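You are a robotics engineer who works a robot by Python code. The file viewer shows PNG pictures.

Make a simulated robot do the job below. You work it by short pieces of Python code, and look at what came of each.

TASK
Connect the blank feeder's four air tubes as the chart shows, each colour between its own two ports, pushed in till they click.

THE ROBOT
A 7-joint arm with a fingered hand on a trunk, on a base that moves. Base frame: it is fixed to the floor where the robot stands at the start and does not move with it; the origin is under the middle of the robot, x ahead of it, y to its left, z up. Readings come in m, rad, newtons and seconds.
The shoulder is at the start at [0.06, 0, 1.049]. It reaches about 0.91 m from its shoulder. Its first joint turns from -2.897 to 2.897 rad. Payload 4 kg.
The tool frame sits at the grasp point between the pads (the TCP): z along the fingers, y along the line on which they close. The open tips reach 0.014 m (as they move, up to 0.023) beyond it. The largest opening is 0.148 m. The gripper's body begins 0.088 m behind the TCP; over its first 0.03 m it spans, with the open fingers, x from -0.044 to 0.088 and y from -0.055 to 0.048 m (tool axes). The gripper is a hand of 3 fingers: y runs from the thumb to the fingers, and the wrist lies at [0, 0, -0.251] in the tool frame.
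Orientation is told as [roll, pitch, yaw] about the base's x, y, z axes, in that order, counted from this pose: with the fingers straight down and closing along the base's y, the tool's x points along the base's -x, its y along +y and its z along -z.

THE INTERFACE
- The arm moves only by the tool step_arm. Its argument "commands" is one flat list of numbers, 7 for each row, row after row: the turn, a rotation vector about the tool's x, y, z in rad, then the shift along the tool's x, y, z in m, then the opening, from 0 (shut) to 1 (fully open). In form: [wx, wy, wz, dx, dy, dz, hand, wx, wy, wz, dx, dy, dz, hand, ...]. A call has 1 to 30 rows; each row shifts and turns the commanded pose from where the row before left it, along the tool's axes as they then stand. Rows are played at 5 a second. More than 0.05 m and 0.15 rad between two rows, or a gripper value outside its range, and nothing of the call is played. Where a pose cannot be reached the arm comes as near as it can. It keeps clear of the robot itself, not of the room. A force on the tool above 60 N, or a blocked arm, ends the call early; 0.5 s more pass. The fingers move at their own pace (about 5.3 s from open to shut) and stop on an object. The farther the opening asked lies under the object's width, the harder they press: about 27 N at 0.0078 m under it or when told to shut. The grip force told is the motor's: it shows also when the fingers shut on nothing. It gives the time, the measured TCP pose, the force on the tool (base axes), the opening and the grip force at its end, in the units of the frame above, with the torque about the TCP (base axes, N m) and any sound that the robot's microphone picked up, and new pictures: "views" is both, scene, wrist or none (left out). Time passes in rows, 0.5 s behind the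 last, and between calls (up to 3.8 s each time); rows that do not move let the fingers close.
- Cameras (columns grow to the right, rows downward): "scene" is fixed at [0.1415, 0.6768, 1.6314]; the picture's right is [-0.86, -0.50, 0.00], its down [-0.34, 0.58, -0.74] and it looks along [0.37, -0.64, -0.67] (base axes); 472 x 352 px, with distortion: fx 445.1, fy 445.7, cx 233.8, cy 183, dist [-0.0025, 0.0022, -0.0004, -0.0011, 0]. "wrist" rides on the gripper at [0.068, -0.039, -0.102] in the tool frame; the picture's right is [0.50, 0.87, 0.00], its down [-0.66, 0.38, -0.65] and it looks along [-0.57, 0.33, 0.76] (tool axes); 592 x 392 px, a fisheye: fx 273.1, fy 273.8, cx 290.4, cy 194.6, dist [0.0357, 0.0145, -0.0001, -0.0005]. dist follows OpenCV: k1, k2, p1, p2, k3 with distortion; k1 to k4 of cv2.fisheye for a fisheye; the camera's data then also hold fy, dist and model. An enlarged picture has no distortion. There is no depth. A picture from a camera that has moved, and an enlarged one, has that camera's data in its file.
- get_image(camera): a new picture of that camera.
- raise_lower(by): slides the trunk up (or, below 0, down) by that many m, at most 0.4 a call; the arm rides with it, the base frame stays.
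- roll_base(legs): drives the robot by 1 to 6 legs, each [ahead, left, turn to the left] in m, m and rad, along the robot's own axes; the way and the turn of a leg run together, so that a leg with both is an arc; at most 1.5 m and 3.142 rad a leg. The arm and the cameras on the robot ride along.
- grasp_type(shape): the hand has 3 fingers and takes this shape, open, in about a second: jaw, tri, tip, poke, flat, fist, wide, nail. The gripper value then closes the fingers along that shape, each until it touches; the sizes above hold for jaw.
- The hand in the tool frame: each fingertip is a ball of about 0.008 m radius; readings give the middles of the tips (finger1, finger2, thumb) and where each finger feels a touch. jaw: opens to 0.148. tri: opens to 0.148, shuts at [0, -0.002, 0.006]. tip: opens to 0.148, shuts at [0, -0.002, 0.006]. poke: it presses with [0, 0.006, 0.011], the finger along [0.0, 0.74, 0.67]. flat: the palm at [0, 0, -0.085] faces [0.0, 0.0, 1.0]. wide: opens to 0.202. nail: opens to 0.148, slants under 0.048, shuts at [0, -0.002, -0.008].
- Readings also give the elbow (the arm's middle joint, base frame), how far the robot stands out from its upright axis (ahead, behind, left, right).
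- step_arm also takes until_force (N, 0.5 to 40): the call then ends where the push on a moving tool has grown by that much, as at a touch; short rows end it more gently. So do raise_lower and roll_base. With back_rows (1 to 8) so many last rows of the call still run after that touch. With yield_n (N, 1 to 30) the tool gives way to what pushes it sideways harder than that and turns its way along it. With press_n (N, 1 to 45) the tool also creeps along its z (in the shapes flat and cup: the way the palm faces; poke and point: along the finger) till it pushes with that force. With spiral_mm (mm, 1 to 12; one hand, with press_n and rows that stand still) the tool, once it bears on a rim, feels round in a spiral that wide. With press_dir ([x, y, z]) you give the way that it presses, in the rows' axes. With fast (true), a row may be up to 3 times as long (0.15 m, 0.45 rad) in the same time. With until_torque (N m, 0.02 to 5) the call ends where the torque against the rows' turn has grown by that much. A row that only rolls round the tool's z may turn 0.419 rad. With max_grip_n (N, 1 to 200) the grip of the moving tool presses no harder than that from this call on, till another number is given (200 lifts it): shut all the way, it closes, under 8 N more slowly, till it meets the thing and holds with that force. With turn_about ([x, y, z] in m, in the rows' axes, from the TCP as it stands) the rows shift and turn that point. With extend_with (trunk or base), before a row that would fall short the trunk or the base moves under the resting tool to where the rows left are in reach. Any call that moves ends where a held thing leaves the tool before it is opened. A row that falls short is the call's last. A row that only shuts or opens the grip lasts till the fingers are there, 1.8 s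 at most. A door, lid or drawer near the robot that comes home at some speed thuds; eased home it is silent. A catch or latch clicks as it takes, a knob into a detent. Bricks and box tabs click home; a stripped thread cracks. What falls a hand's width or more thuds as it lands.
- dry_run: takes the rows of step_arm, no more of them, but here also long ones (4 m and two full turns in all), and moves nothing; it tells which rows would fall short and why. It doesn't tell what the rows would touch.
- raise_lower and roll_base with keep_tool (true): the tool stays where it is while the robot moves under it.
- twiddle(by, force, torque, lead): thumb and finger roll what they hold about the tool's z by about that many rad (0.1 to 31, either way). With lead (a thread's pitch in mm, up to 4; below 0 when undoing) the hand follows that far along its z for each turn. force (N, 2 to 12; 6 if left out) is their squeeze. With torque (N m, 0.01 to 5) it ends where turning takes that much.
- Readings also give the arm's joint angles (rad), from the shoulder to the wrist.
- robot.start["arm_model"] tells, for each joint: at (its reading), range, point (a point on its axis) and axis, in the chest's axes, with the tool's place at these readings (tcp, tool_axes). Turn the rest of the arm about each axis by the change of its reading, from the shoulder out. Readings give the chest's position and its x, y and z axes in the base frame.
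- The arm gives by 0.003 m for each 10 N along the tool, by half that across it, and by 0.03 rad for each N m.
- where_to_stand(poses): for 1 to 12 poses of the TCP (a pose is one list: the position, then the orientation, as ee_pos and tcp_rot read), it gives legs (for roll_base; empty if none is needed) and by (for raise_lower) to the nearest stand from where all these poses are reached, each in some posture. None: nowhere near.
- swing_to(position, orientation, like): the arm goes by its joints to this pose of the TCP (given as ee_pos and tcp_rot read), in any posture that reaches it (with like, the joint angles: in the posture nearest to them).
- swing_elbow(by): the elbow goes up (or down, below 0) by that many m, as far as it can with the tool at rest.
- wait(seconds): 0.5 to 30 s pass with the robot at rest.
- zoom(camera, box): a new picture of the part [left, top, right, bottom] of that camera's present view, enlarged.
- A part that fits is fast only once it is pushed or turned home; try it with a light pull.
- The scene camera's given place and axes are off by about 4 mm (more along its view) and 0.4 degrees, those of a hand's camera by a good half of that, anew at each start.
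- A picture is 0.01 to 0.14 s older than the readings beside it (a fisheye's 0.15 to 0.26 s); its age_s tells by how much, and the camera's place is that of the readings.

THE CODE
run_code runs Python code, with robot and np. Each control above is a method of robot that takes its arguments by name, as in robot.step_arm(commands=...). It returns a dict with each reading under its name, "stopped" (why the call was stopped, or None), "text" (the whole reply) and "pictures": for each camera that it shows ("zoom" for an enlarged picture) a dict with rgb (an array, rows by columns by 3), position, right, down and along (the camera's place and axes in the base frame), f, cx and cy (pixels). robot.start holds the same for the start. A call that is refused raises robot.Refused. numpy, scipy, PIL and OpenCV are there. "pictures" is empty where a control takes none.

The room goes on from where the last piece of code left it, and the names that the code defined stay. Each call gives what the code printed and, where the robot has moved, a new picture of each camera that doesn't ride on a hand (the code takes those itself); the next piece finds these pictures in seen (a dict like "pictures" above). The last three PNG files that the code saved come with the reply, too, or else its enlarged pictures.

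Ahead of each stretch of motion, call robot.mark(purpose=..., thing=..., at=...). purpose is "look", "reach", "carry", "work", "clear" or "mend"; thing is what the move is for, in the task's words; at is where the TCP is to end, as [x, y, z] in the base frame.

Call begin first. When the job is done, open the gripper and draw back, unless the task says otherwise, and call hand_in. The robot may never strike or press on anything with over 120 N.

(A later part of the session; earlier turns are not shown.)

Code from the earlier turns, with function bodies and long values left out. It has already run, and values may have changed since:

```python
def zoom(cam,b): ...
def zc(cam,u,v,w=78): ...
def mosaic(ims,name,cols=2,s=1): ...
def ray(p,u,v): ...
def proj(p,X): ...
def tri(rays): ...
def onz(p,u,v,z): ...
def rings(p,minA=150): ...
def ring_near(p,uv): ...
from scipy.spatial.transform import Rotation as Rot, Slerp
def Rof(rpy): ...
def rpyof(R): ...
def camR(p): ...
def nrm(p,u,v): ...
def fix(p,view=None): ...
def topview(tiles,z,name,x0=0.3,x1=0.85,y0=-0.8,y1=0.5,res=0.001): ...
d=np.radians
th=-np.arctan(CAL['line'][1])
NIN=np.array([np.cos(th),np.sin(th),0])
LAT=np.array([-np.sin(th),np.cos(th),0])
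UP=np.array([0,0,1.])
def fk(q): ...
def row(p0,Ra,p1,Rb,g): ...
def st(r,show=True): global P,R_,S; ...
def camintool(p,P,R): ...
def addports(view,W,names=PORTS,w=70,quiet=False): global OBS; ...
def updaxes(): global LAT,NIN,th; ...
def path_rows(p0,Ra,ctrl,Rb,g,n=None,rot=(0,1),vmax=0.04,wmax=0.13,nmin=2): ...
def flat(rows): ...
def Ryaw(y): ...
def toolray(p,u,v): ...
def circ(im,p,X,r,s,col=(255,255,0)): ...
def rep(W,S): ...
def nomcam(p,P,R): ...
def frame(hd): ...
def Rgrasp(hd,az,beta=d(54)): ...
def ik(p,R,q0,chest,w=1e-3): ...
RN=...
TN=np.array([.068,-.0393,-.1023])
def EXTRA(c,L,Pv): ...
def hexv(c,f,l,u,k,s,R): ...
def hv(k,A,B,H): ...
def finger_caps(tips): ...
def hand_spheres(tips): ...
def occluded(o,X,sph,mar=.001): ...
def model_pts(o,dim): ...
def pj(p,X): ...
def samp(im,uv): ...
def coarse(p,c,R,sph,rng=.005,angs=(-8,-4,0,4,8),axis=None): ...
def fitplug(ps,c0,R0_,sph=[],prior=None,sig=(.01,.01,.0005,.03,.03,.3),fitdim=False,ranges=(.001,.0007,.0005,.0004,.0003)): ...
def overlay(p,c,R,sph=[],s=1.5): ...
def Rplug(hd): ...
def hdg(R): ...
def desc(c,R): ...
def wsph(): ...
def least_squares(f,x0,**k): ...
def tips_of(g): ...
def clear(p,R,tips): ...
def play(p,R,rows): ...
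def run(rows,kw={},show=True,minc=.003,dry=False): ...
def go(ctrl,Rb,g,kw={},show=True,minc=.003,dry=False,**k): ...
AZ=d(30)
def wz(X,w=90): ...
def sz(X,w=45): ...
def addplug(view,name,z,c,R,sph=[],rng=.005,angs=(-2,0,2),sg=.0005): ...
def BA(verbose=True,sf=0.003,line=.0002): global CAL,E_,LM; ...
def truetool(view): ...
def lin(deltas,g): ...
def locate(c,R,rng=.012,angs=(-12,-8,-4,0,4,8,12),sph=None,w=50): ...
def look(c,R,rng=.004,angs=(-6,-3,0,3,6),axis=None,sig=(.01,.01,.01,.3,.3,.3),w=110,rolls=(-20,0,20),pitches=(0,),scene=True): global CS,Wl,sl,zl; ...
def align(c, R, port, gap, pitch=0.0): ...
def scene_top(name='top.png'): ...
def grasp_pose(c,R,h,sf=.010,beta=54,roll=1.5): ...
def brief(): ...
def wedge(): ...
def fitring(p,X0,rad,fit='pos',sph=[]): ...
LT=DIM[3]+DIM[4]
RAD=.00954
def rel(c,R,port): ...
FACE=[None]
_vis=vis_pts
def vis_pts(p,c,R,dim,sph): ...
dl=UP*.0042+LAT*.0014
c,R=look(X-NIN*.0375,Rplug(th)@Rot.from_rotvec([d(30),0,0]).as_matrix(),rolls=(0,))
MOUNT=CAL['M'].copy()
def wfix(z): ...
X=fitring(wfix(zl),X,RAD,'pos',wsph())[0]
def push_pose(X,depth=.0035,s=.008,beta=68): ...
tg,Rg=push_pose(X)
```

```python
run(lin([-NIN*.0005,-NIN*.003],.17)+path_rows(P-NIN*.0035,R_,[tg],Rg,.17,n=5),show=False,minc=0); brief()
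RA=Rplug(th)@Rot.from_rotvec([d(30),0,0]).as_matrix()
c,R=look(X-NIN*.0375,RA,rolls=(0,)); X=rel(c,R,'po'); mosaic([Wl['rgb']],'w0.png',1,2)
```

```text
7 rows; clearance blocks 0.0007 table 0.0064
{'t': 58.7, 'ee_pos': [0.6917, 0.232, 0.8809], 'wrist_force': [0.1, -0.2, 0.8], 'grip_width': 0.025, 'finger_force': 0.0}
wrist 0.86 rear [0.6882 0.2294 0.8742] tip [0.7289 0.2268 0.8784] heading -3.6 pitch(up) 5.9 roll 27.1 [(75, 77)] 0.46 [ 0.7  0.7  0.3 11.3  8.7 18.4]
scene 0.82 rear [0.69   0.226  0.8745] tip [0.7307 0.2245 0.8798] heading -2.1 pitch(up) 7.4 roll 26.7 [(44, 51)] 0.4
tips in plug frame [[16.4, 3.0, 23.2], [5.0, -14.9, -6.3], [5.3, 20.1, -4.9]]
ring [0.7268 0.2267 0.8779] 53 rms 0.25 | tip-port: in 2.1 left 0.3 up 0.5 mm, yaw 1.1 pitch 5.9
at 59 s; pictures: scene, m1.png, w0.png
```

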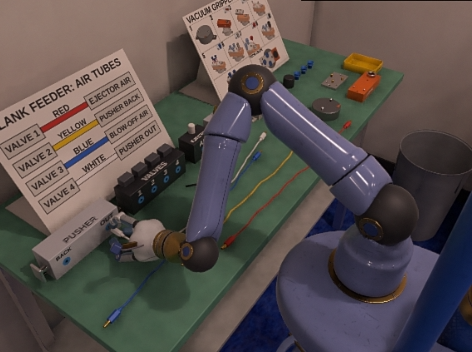

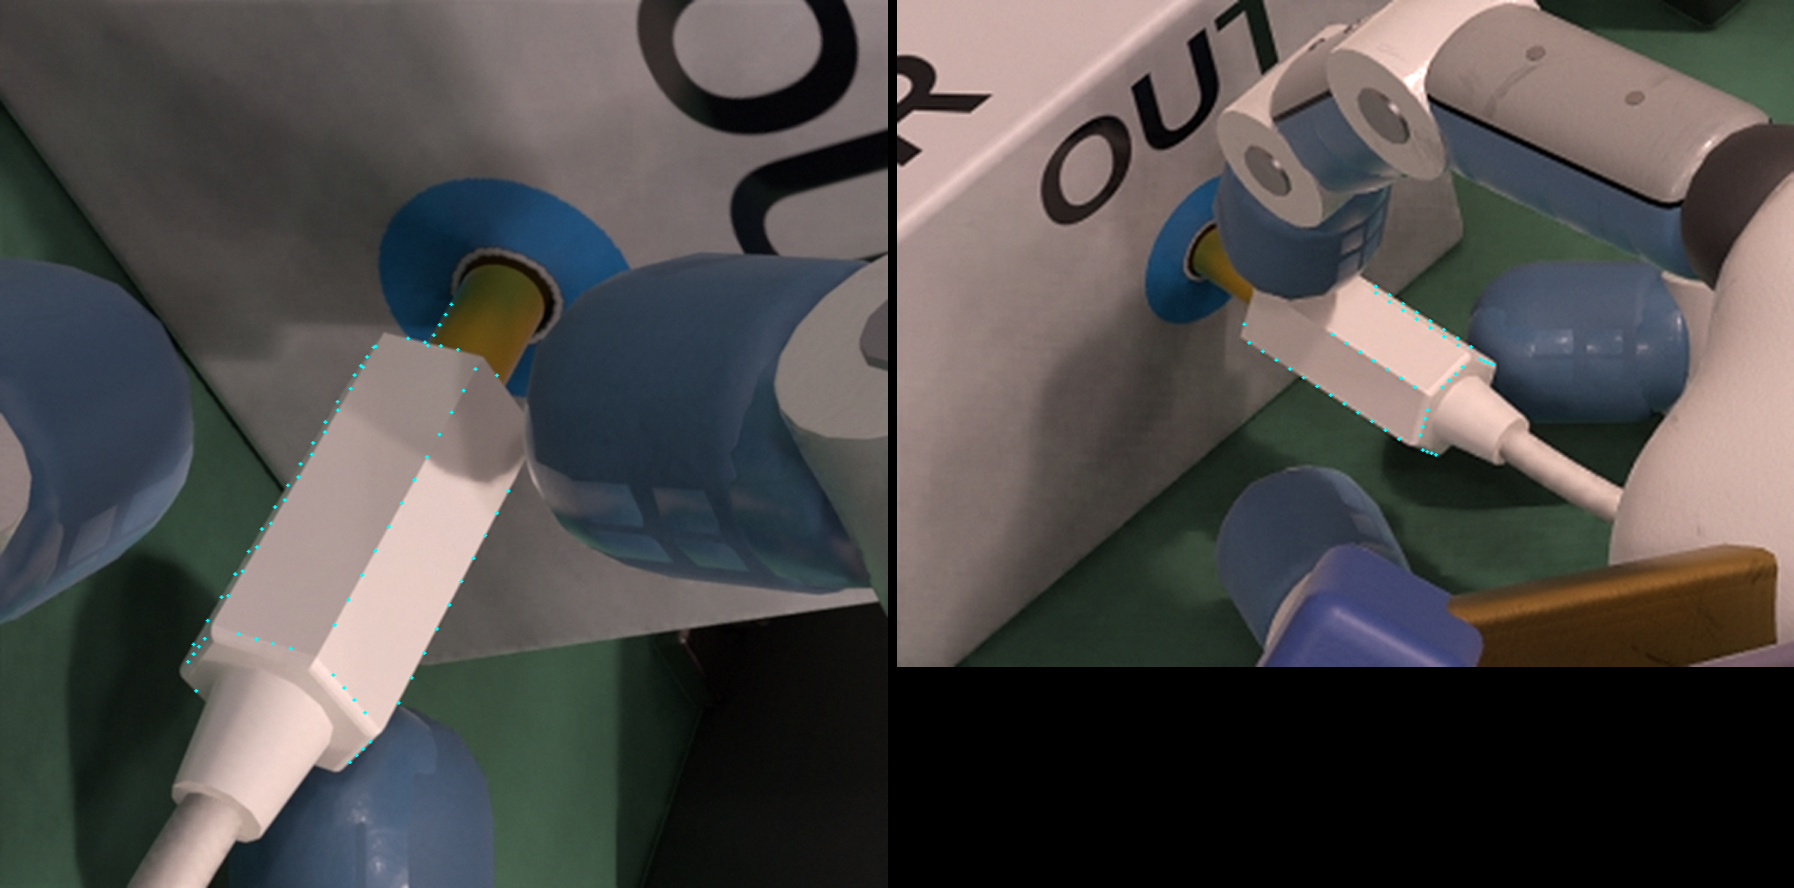

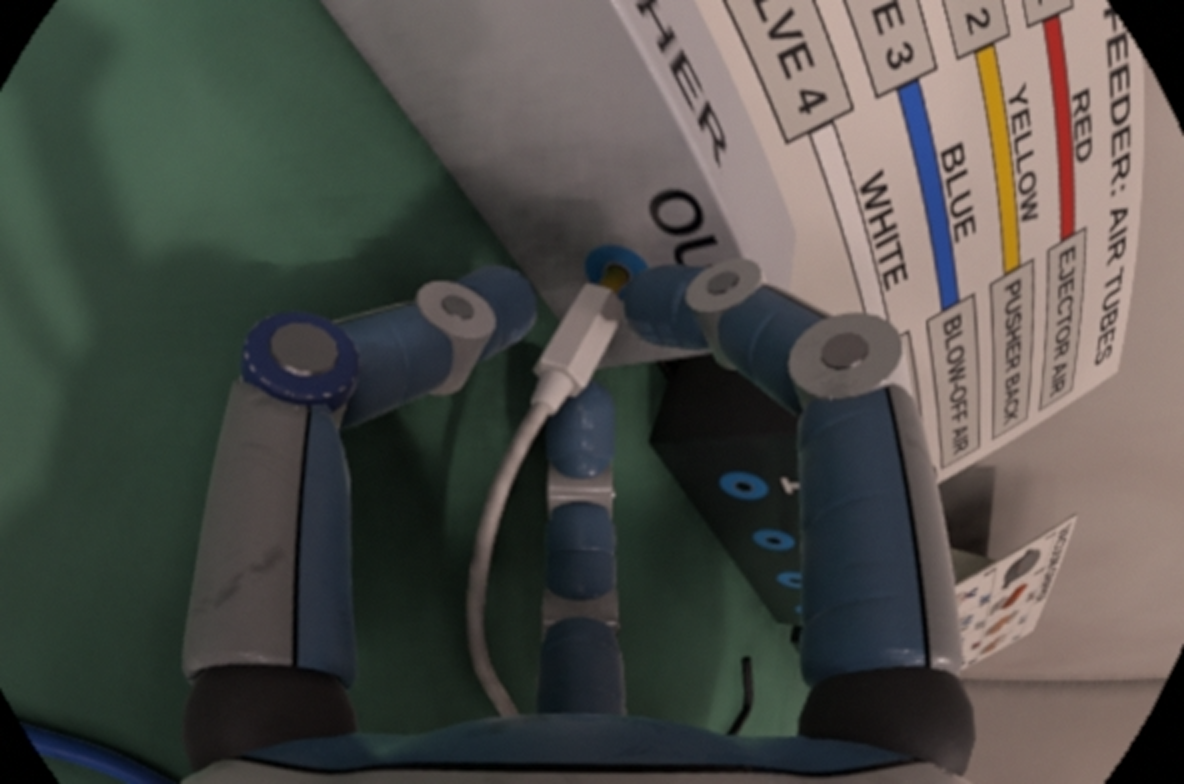

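```python
dl=-LAT*.0027-UP*.0008
run(lin([dl/2,dl/2],.17)+lin([[0,0,0]]*4,0.),dict(max_grip_n=14),show=False); brief(); print(S['fingertips'])
c,R=look(c,R,rolls=(0,)); X=rel(c,R,'po')
```

```text
6 rows; clearance blocks 0.0134 table 0.0045
{'t': 60.8, 'ee_pos': [0.6915, 0.2296, 0.8805], 'wrist_force': [0.3, 0.1, 2.0], 'mean force': [0.51, 0.18, 1.39], 'grip_width': 0.0117, 'finger_force': 9.8, 'touch': [[0.0074, 0.0048, 0.0087], [-0.0082, 0.0044, 0.0046], [-0.0005, -0.007, 0.005]]}
[[0.0111, 0.0068, 0.0063], [-0.0119, 0.0081, 0.0058], [-0.0005, -0.0126, 0.0044]]
wrist 0.84 rear [0.6901 0.2248 0.8743] tip [0.7308 0.2261 0.879 ] heading 1.8 pitch(up) 6.5 roll 23.2 [(42, 43)] 0.56 [ 1.2  1.5  0.6 24.  10.2 27.8]
scene 0.77 rear [0.6902 0.2244 0.8749] tip [0.731  0.2241 0.879 ] heading -0.4 pitch(up) 5.7 roll 26.2 [(37, 38)] 0.66
tips in plug frame [[12.2, 3.1, 15.9], [3.2, -8.5, -1.9], [4.3, 15.2, -1.6]]
ring [0.7256 0.2269 0.8797] 66 rms 0.20 | tip-port: in 5.3 left -0.4 up -0.8 mm, yaw 6.5 pitch 6.5
at 61 s; pictures: scene, m1.png
```

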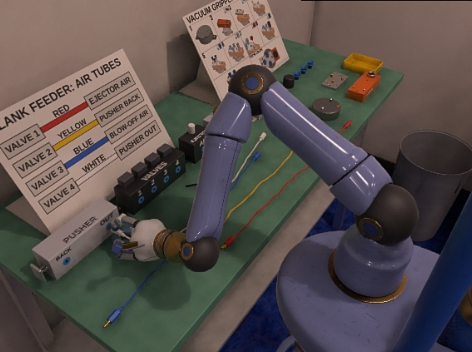

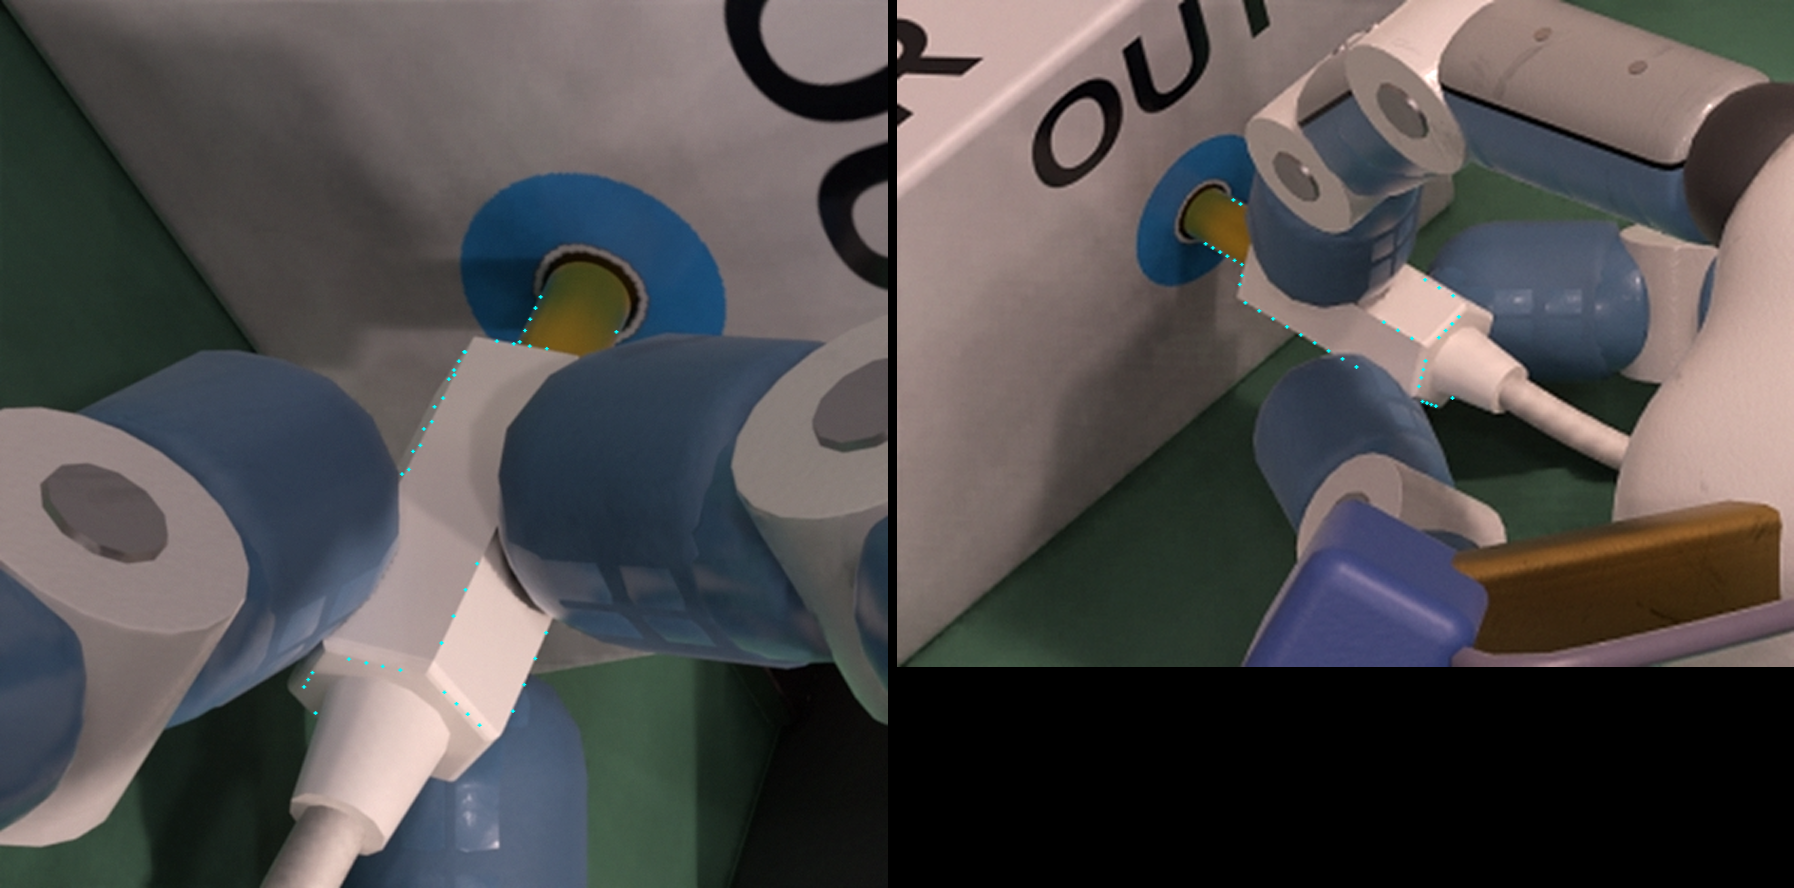

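```python
dl=UP*.0035+LAT*.0012; P0=P.copy()
robot.mark(purpose='work',thing='white tube into PUSHER OUT',at=(P+dl+NIN*.012).tolist())
run(lin([dl/2+NIN*.0005]*2+[NIN*.0015]*3+[[0,0,0]]*2,0.),dict(max_grip_n=20),show=False,minc=-1); brief(); print(S['fingertips'],(P-P0)@NIN)
FACE[0]=.032
c,R=look(X-NIN*.034,RA,rolls=(0,-7)); X=rel(c,R,'po')
```

```text
7 rows; clearance blocks 0.0105 table 0.0090
{'t': 62.3, 'ee_pos': [0.6963, 0.2284, 0.8825], 'wrist_force': [-2.7, 1.9, 1.3], 'mean force': [-3.38, 0.83, 0.67], 'grip_width': 0.0122, 'finger_force': 20.1, 'touch': [[0.0055, 0.0045, 0.0082], [-0.008, 0.0041, 0.0039], [-0.0016, -0.0065, 0.0041]]}
[[0.0107, 0.006, 0.0057], [-0.0114, 0.007, 0.005], [0.0, -0.0113, 0.0044]] 0.004882434764269169
wrist 0.83 rear [0.6922 0.2254 0.8786] tip [0.7332 0.2254 0.8787] heading -0.0 pitch(up) 0.2 roll 27.2 [(35, 36)] 0.35 [ 1.4  1.7  0.5 22.2  8.3 30. ]
scene 0.82 rear [0.6937 0.2245 0.8791] tip [0.7347 0.2242 0.8793] heading -0.4 pitch(up) 0.3 roll 26.9 [(31, 32)] 0.56
tips in plug frame [[14.0, 2.3, 13.1], [5.4, -8.9, -3.9], [6.8, 12.6, -2.9]]
ring [0.7258 0.226  0.8791] 58 rms 0.19 | tip-port: in 7.5 left -0.0 up -0.3 mm, yaw 4.7 pitch 0.2
at 62 s; pictures: scene, m1.png
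```

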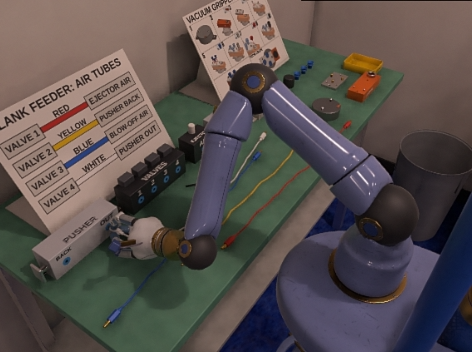

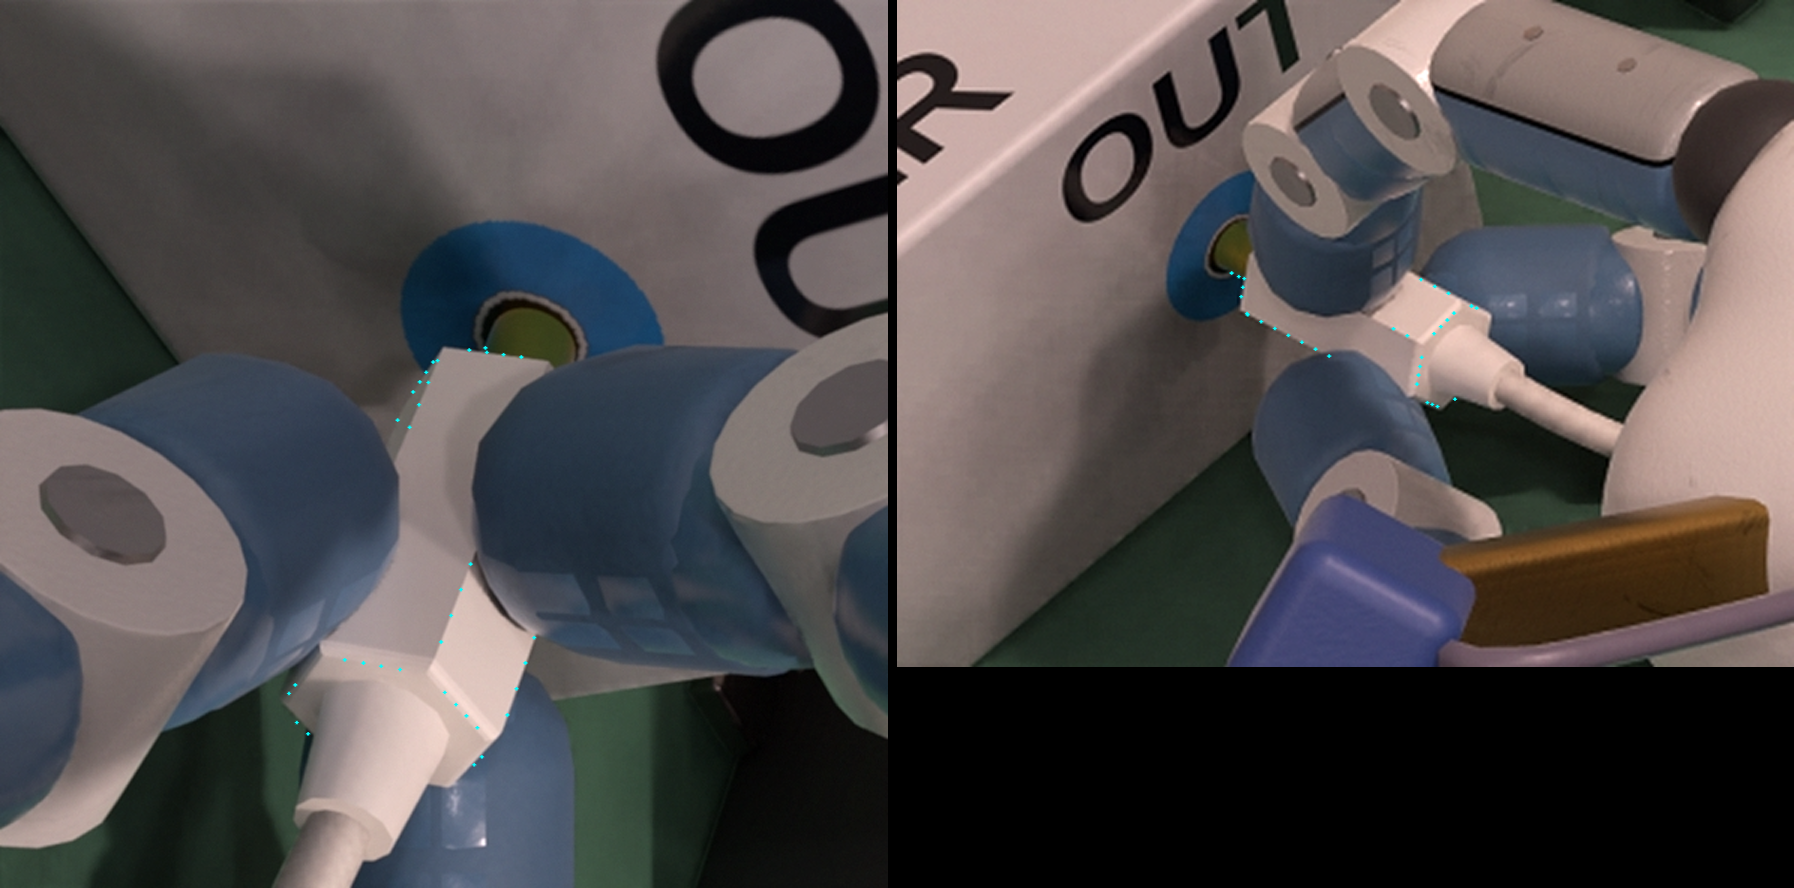

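```python
run(lin([NIN*.0015+LAT*.0006]*3+[NIN*.0012]*6,0.),dict(until_force=14),minc=-1); print((P-P0)@NIN)
FACE[0]=.027
c,R=look(X-NIN*.027,RA,rolls=(0,-7)); X=rel(c,R,'po')
```

```text
9 rows; clearance blocks 0.0002 table 0.0097
t: 64.6
ee_pos: [0.7042, 0.2293, 0.8827]
tcp_rot: [0.88, 0.933, -2.234]
wrist_force: [-10.6, 1.2, 0.4]
moment: [-0.01, 0.0, -0.01]
grip_width: 0.0125
finger_force: 20.0
shape: jaw
fingertips: [[0.0103, 0.0059, 0.0036], [-0.0116, 0.0062, 0.0037], [0.0, -0.0113, 0.0044]]
touch: [[0.006, 0.0044, 0.0082], [-0.0075, 0.0033, 0.0048], [-0.0018, -0.0064, 0.004]]
joint angles: [0.25, 1.063, 0.983, 2.208, 0.592, -1.484, 0.258]
elbow: [0.4836, 0.0018, 1.193]
joints allow a turn about the tool's z of: [3.665, -6.283]
trunk travel left (down, up): [-0.484, 0.106]
robot x, y, heading: [0.1179, 0.0499, -0.0]
stands out: [0.605, 0.331, 0.32, 0.31]
chest position: [0.1177, 0.0479, 1.0479]
chest axes: [[1.0, 0.0001, 0.0009], [-0.0001, 1.0, -0.0002], [-0.0009, 0.0002, 1.0]]
heard: snap
0.01268164537920024
wrist 0.94 rear [0.6996 0.2269 0.8785] tip [0.7405 0.2246 0.8781] heading -3.2 pitch(up) -0.5 roll 27.8 [(28, 30)] 0.35 [ 1.7  2.1  0.9 26.4 10.3 37.6]
scene 0.92 rear [0.7019 0.2255 0.8788] tip [0.7428 0.2233 0.8783] heading -3.1 pitch(up) -0.7 roll 29.9 [(28, 29)] 0.47
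tips in plug frame [[12.3, 2.5, 13.8], [5.0, -8.5, -3.7], [6.7, 12.4, -2.6]]
ring [0.6593 0.2735 0.9388] 2 rms 0.00 | tip-port: in 85.0 left -42.0 up -60.7 mm, yaw 1.5 pitch -0.5
at 65 s; pictures: scene, m1.png
```

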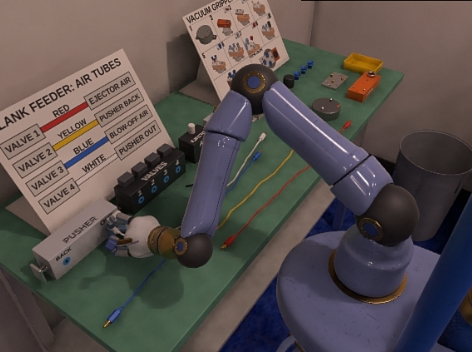

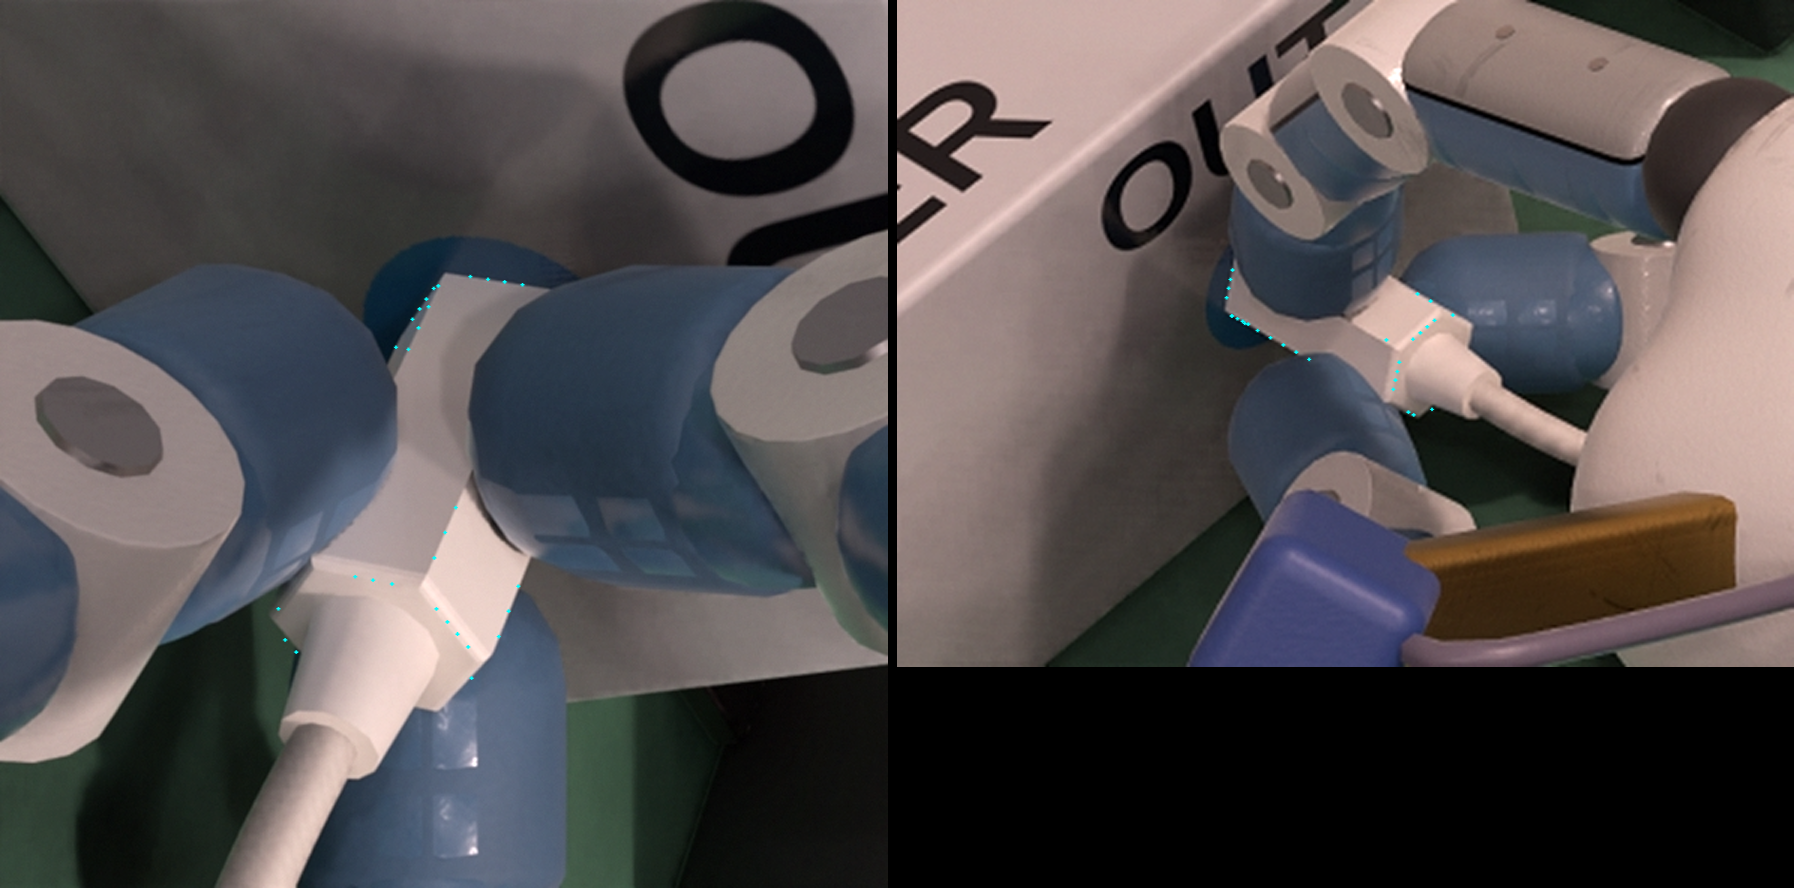

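```python
run(lin([-NIN*.0015]*3+[[0,0,0]]*2,0.),minc=-1,show=False); brief()
c,R=look(c,R,rolls=(0,)); scene_top()
```

```text
5 rows; clearance blocks 0.0074 table 0.0100
{'t': 65.7, 'ee_pos': [0.7045, 0.2291, 0.8828], 'wrist_force': [-1.0, 0.5, -0.6], 'mean force': [-1.05, 0.33, -0.01], 'grip_width': 0.0126, 'finger_force': 20.6, 'touch': [[0.0068, 0.004, 0.008], [-0.0071, 0.0041, 0.0039], [-0.0003, -0.0076, 0.0034]]}
wrist 0.95 rear [0.6998 0.2282 0.8803] tip [0.7406 0.2243 0.8784] heading -5.4 pitch(up) -2.7 roll 27.5 [(32, 32)] 0.18 [ 1.4  1.6  0.5 24.3  8.1 22.4]
scene 0.91 rear [0.7009 0.2267 0.8811] tip [0.7417 0.2235 0.8785] heading -4.5 pitch(up) -3.6 roll 30.0 [(31, 31)] 0.49
tips in plug frame [[13.5, 1.0, 10.7], [6.1, -10.4, -5.8], [6.4, 11.2, -4.4]]
at 66 s; pictures: scene, m1.png, top.png
```

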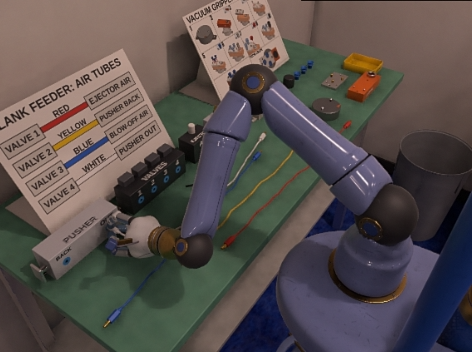

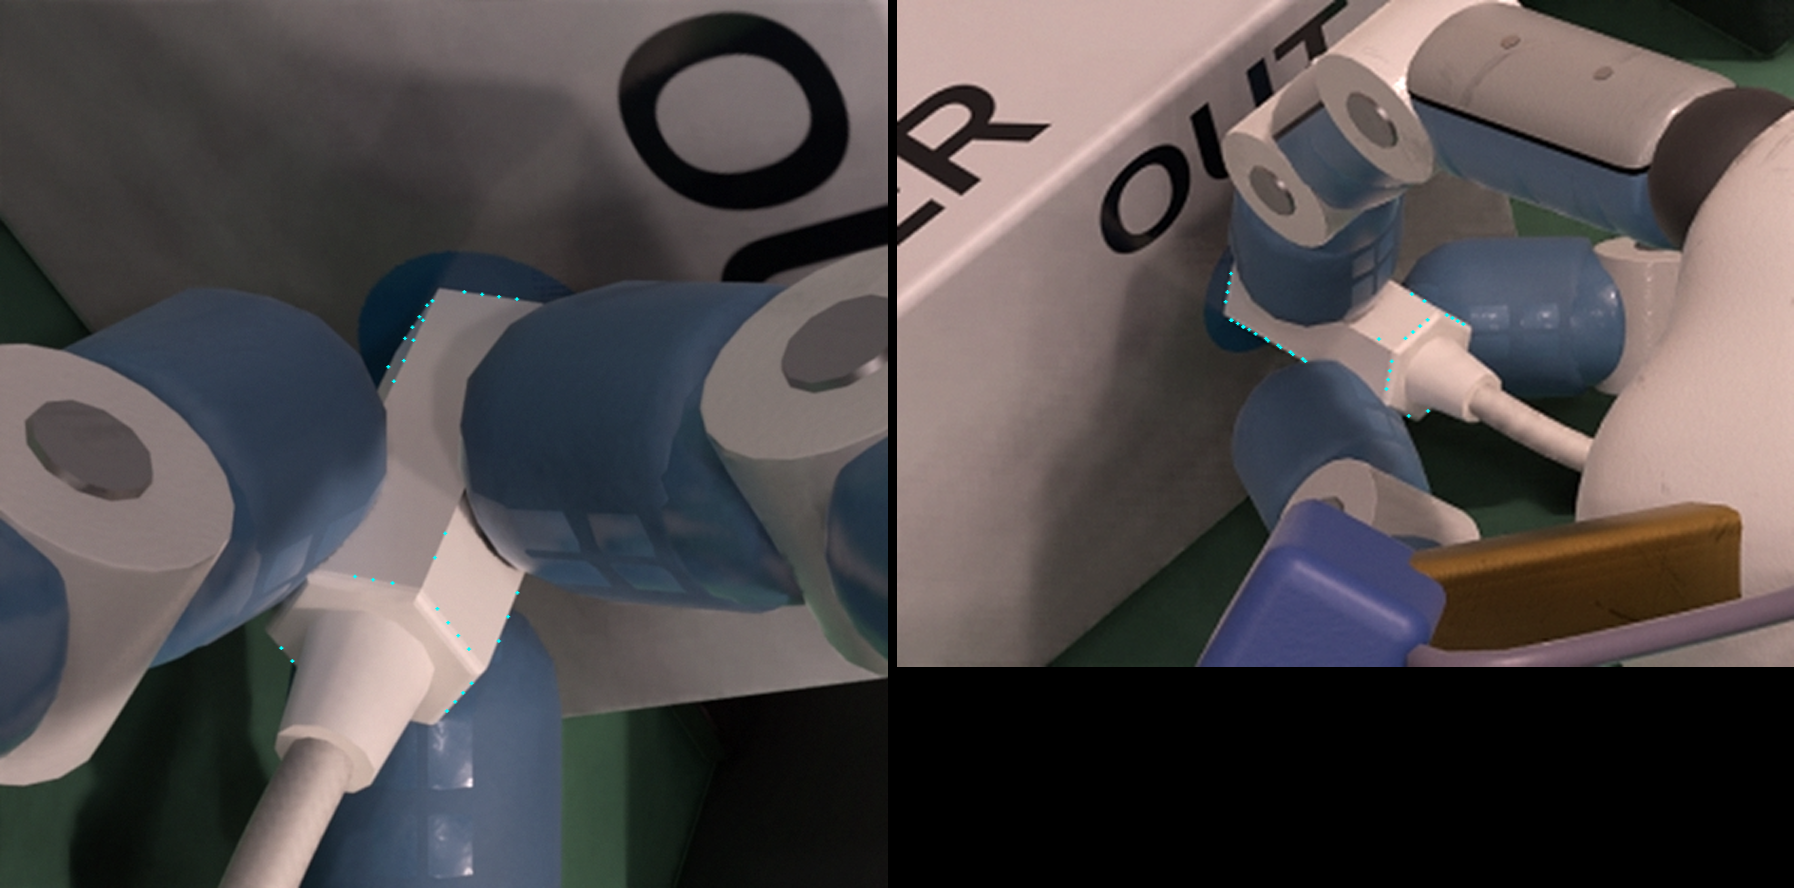

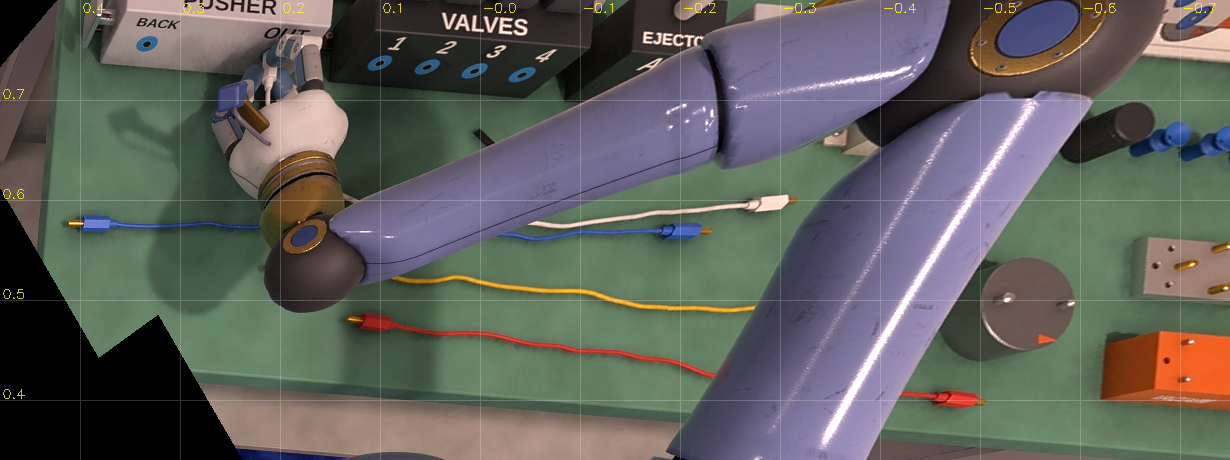

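```python
run(lin([-NIN*.0015]*2+[[0,0,0]]*2,0.),minc=-1,show=False); brief()
assert S['mean force'][0]>3.8
FACE[0]=None
c,R=locate(np.array([.596,-.275,CAL['zc']]),Rplug(d(-83)),.01)
def leave_and_reach(c,R,thing,via=[],h=.05,rot=(.15,.9)):
    up=P-NIN*.012+UP*.03
    robot.mark(purpose='clear',thing='connected plug',at=up.tolist())
    run(lin([[0,0,0]]*2,.18)+path_rows(P,R_,[P-NIN*.01+UP*.004,up],R_,.18,n=4),dict(max_grip_n=1),minc=-.002,show=False); brief()
    tg,Rg=grasp_pose(c,R,.017)
    robot.mark(purpose='reach',thing=thing,at=tg.tolist())
    go([P+UP*(h-.015)-NIN*.02]+via+[tg+UP*(h+.02),tg],Rg,.16,rot=rot,show=False); brief(); print(S['joint angles'])
leave_and_reach(c,R,'white tube, right plug')
c,R=look(c,R,rng=.006,sig=(.01,.01,.003,.3,.02,.3)); scene_top()
```

```text
4 rows; clearance blocks 0.0062 table 0.0098
{'t': 66.6, 'ee_pos': [0.7034, 0.2293, 0.8829], 'wrist_force': [4.1, 0.1, -0.7], 'mean force': [4.59, 0.39, -1.11], 'grip_width': 0.0122, 'finger_force': 19.8, 'touch': [[0.006, 0.0042, 0.0067], [-0.0069, 0.0039, 0.0039], [-0.0007, -0.0072, 0.0045]]}
scene 0.75 rear [ 0.5937 -0.27    0.8579] tip [ 0.5978 -0.3108  0.8582] heading -84.3 pitch(up) 0.4 roll 27.1 [(90, 101)] 0.56
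6 rows; clearance blocks 0.0013 table 0.0071
{'t': 69.4, 'ee_pos': [0.6898, 0.2301, 0.9146], 'wrist_force': [-0.2, -0.4, 0.5], 'grip_width': 0.028, 'finger_force': 0.1}
25 rows; clearance blocks 0.0246 table 0.0121
{'t': 74.9, 'ee_pos': [0.5945, -0.2784, 0.8863], 'wrist_force': [0.0, 0.7, 1.0], 'grip_width': 0.026, 'finger_force': 0.1}
[1.084, 0.935, 0.993, 2.028, 1.211, -1.459, 0.326]
wrist 0.94 rear [ 0.5938 -0.2683  0.8559] tip [ 0.5981 -0.3091  0.8562] heading -84.0 pitch(up) 0.4 roll 30.2 [(70, 72)] 0.5 [ 0.8  1.5  0.4 12.8  5.8 15.8]
scene 0.05 rear [ 0.586  -0.2645  0.8559] tip [ 0.5925 -0.305   0.8562] heading -81.0 pitch(up) 0.4 roll 30.2 [(0, 2)] 0.0
tips in plug frame [[26.4, -0.9, 42.5], [7.5, -17.6, 17.9], [8.9, 17.6, 19.1]]
at 75 s; pictures: scene, m2.png, m1.png, top.png
```

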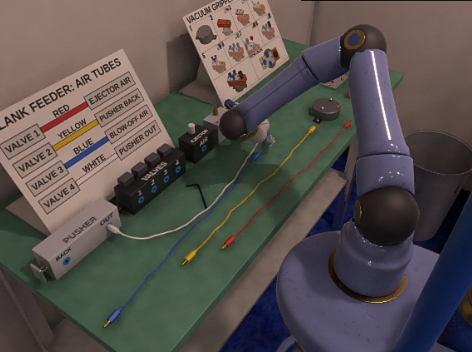

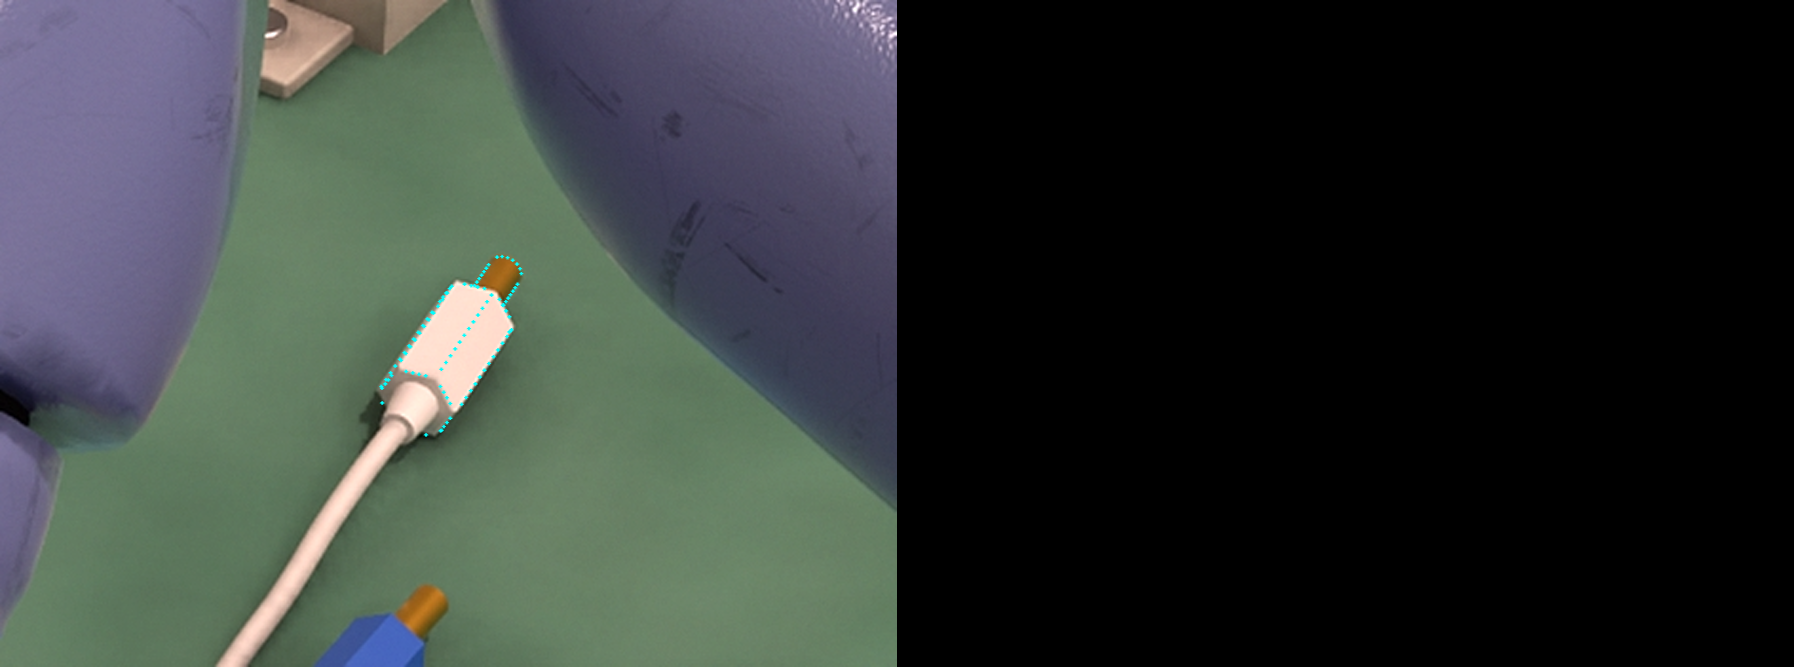

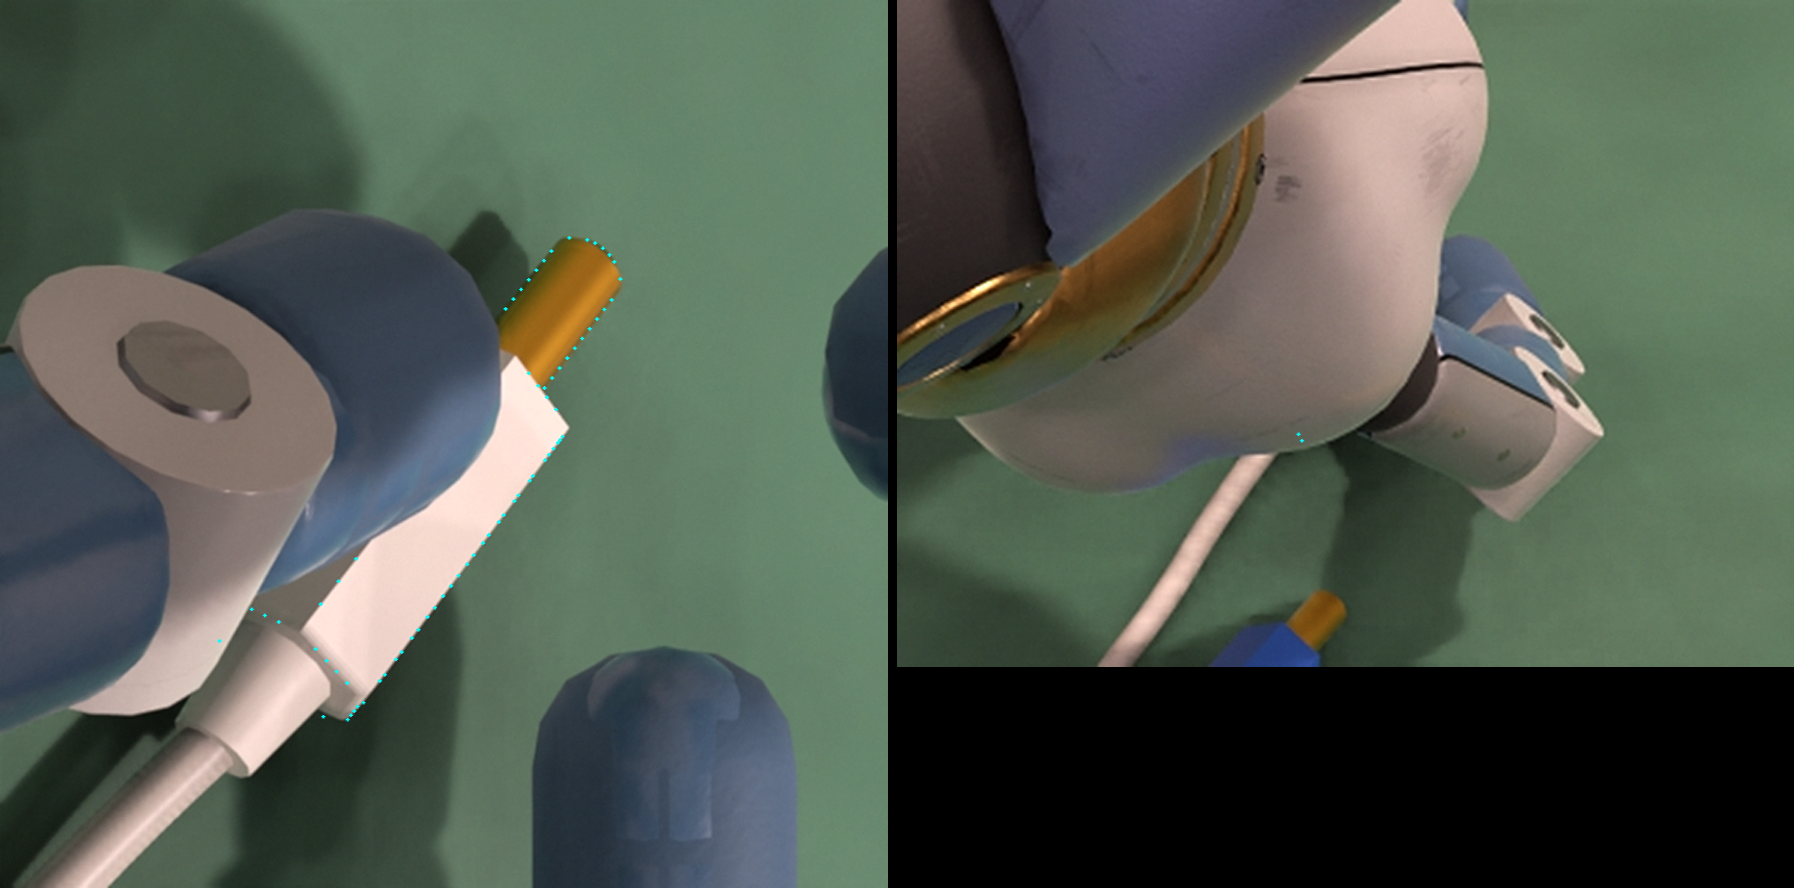

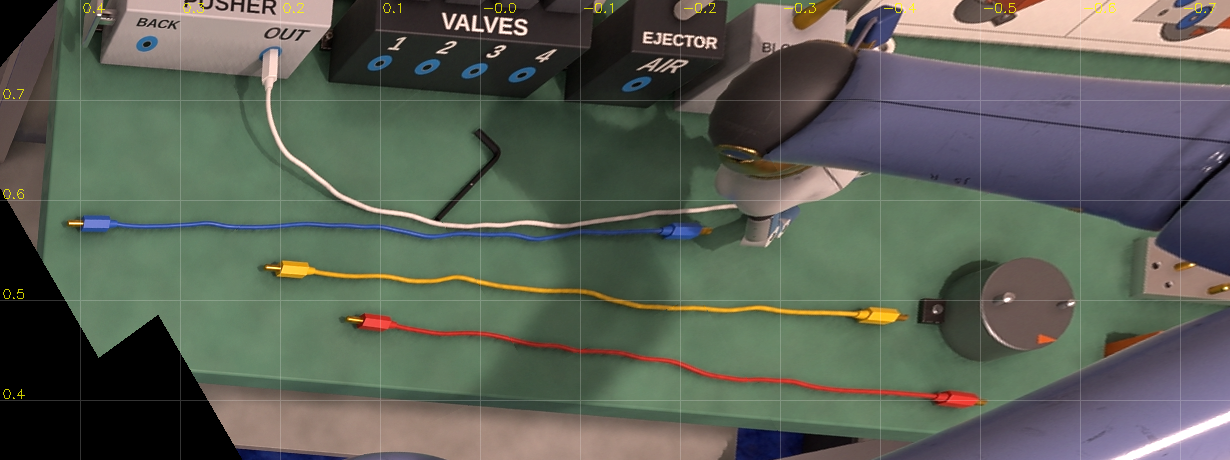

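```python
GP=.08
def pinch(c,R,thing,F=5):
    tg,Rg=grasp_pose(c,R,0.0012); dl=tg-P; h=dl*[1,1,0]; v=dl*[0,0,1]
    robot.mark(purpose='reach',thing=thing,at=tg.tolist())
    run(path_rows(P,R_,[P+h+v*.25,tg],Rg,.15,n=5)+lin([[0,0,0]]*2,.125),dict(max_grip_n=1),show=False); brief()
    fz=S['mean force'][2]
    if fz<1.0: run(lin([[0,0,-.0015],[0,0,0],[0,0,0]],.125),show=False); brief(); fz=S['mean force'][2]
    dz=float(np.clip((7-fz)/3000,-.001,.0022)); print('press more',dz)
    run(lin([[0,0,-dz]],.125),show=False); brief()
    run(lin([[0,0,0]]*5,GP),dict(max_grip_n=F),show=False); brief()
    return R_.T@(c-tg),R_.T@R
ct,Rt_=pinch(c,R,'white tube, right plug')
def lift(thing,h=.026):
    robot.mark(purpose='carry',thing=thing,at=(P+[0,0,h]).tolist())
    run(lin([UP*h*x for x in(.08,.17,.25,.3,.2)],GP),show=False); brief(); wedge()
lift('white tube to VALVE 4')
c,R=look(P+R_@ct,R_@Rt_,pitches=(0,))
```

```text
7 rows; clearance blocks 0.0395 table -0.0034
{'t': 76.9, 'ee_pos': [0.5938, -0.2789, 0.8693], 'wrist_force': [-1.3, -0.1, 0.2], 'mean force': [0.0, -0.05, 0.81], 'grip_width': 0.021, 'finger_force': 1.0, 'touch': [None, [-0.0228, 0.0085, 0.0093], None]}
3 rows; clearance blocks 0.0391 table -0.0040
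{'t': 77.3, 'ee_pos': [0.5939, -0.2788, 0.8688], 'wrist_force': [0.3, 0.7, 1.4], 'grip_width': 0.0214, 'finger_force': 0.9, 'touch': [None, [-0.0227, 0.0073, 0.0112], [-0.0049, -0.0186, 0.0138]], 'stopped': 'stopped in row 1: the held thing left the tool; the commanded pose is now the measured one'}
Traceback (most recent call last):
  File "code55", line 13, in <module>
    ct,Rt_=pinch(c,R,'white tube, right plug')
           ~~~~~^^^^^^^^^^^^^^^^^^^^^^^^^^^^^^
  File "code55", line 8, in pinch
    if fz<1.0: run(lin([[0,0,-.0015],[0,0,0],[0,0,0]],.125),show=False); brief(); fz=S['mean force'][2]
                                                                                     ~^^^^^^^^^^^^^^
KeyError: 'mean force'
at 77 s; pictures: scene
```

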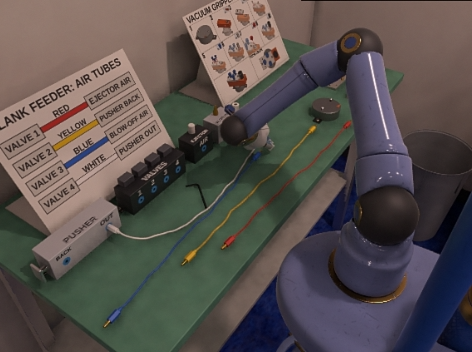

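```python
ct,Rt_=R_.T@(c-grasp_pose(c,R,.0012)[0]),R_.T@R
run(lin([[0,0,-.0018]],.125),show=False); brief()
run(lin([[0,0,0]]*6,GP),dict(max_grip_n=5),show=False); brief()
def lift(thing,h=.026):
    robot.mark(purpose='carry',thing=thing,at=(P+[0,0,h]).tolist())
    run(lin([UP*h*x for x in(.08,.17,.25,.3,.2)],GP),show=False); brief(); wedge()
print(S['fingertips'])
if S['stopped'] is None and S['finger_force']>3: lift('white tube to VALVE 4')
c,R=look(P+R_@ct,R_@Rt_,pitches=(0,))
```

```text
1 rows; clearance blocks 0.0390 table -0.0048
{'t': 77.7, 'ee_pos': [0.5933, -0.2784, 0.8682], 'wrist_force': [-0.1, -0.2, 3.5], 'grip_width': 0.0214, 'finger_force': 1.2, 'touch': [None, [-0.0224, 0.0079, 0.0095], [-0.005, -0.0178, 0.0141]]}
6 rows; clearance blocks 0.0399 table -0.0036
{'t': 79.2, 'ee_pos': [0.594, -0.2777, 0.8672], 'wrist_force': [0.3, 1.1, 1.9], 'mean force': [0.45, 0.23, 2.43], 'grip_width': 0.015, 'finger_force': 5.2, 'touch': [None, [-0.0091, 0.0025, 0.0053], [-0.0033, -0.0109, 0.0091]]}
[[0.0072, 0.0044, 0.0031], [-0.0128, 0.0083, 0.0045], [-0.0001, -0.0142, 0.0049]]
5 rows; clearance blocks 0.0398 table -0.0006
{'t': 80.7, 'ee_pos': [0.5938, -0.2782, 0.8922], 'wrist_force': [-1.2, 0.1, -0.1], 'grip_width': 0.0141, 'finger_force': 2.8, 'touch': [None, [-0.0099, 0.0027, 0.0063], [-0.0033, -0.0095, 0.0057]]}
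wedge half-angle 8.1
wrist 0.79 rear [ 0.5921 -0.2698  0.8801] tip [ 0.5962 -0.3106  0.8805] heading -84.3 pitch(up) 0.6 roll 36.5 [(56, 56)] 0.41 [ 0.7  1.3  0.2 19.1  5.2 13.9]
scene 0.22 rear [ 0.5857 -0.2669  0.8793] tip [ 0.5893 -0.3075  0.883 ] heading -84.9 pitch(up) 5.3 roll 35.8 [(13, 43)] 0.74
tips in plug frame [[17.5, 0.6, 17.8], [9.3, -11.7, 4.0], [8.9, 14.4, 2.7]]
at 81 s; pictures: scene, m1.png
```

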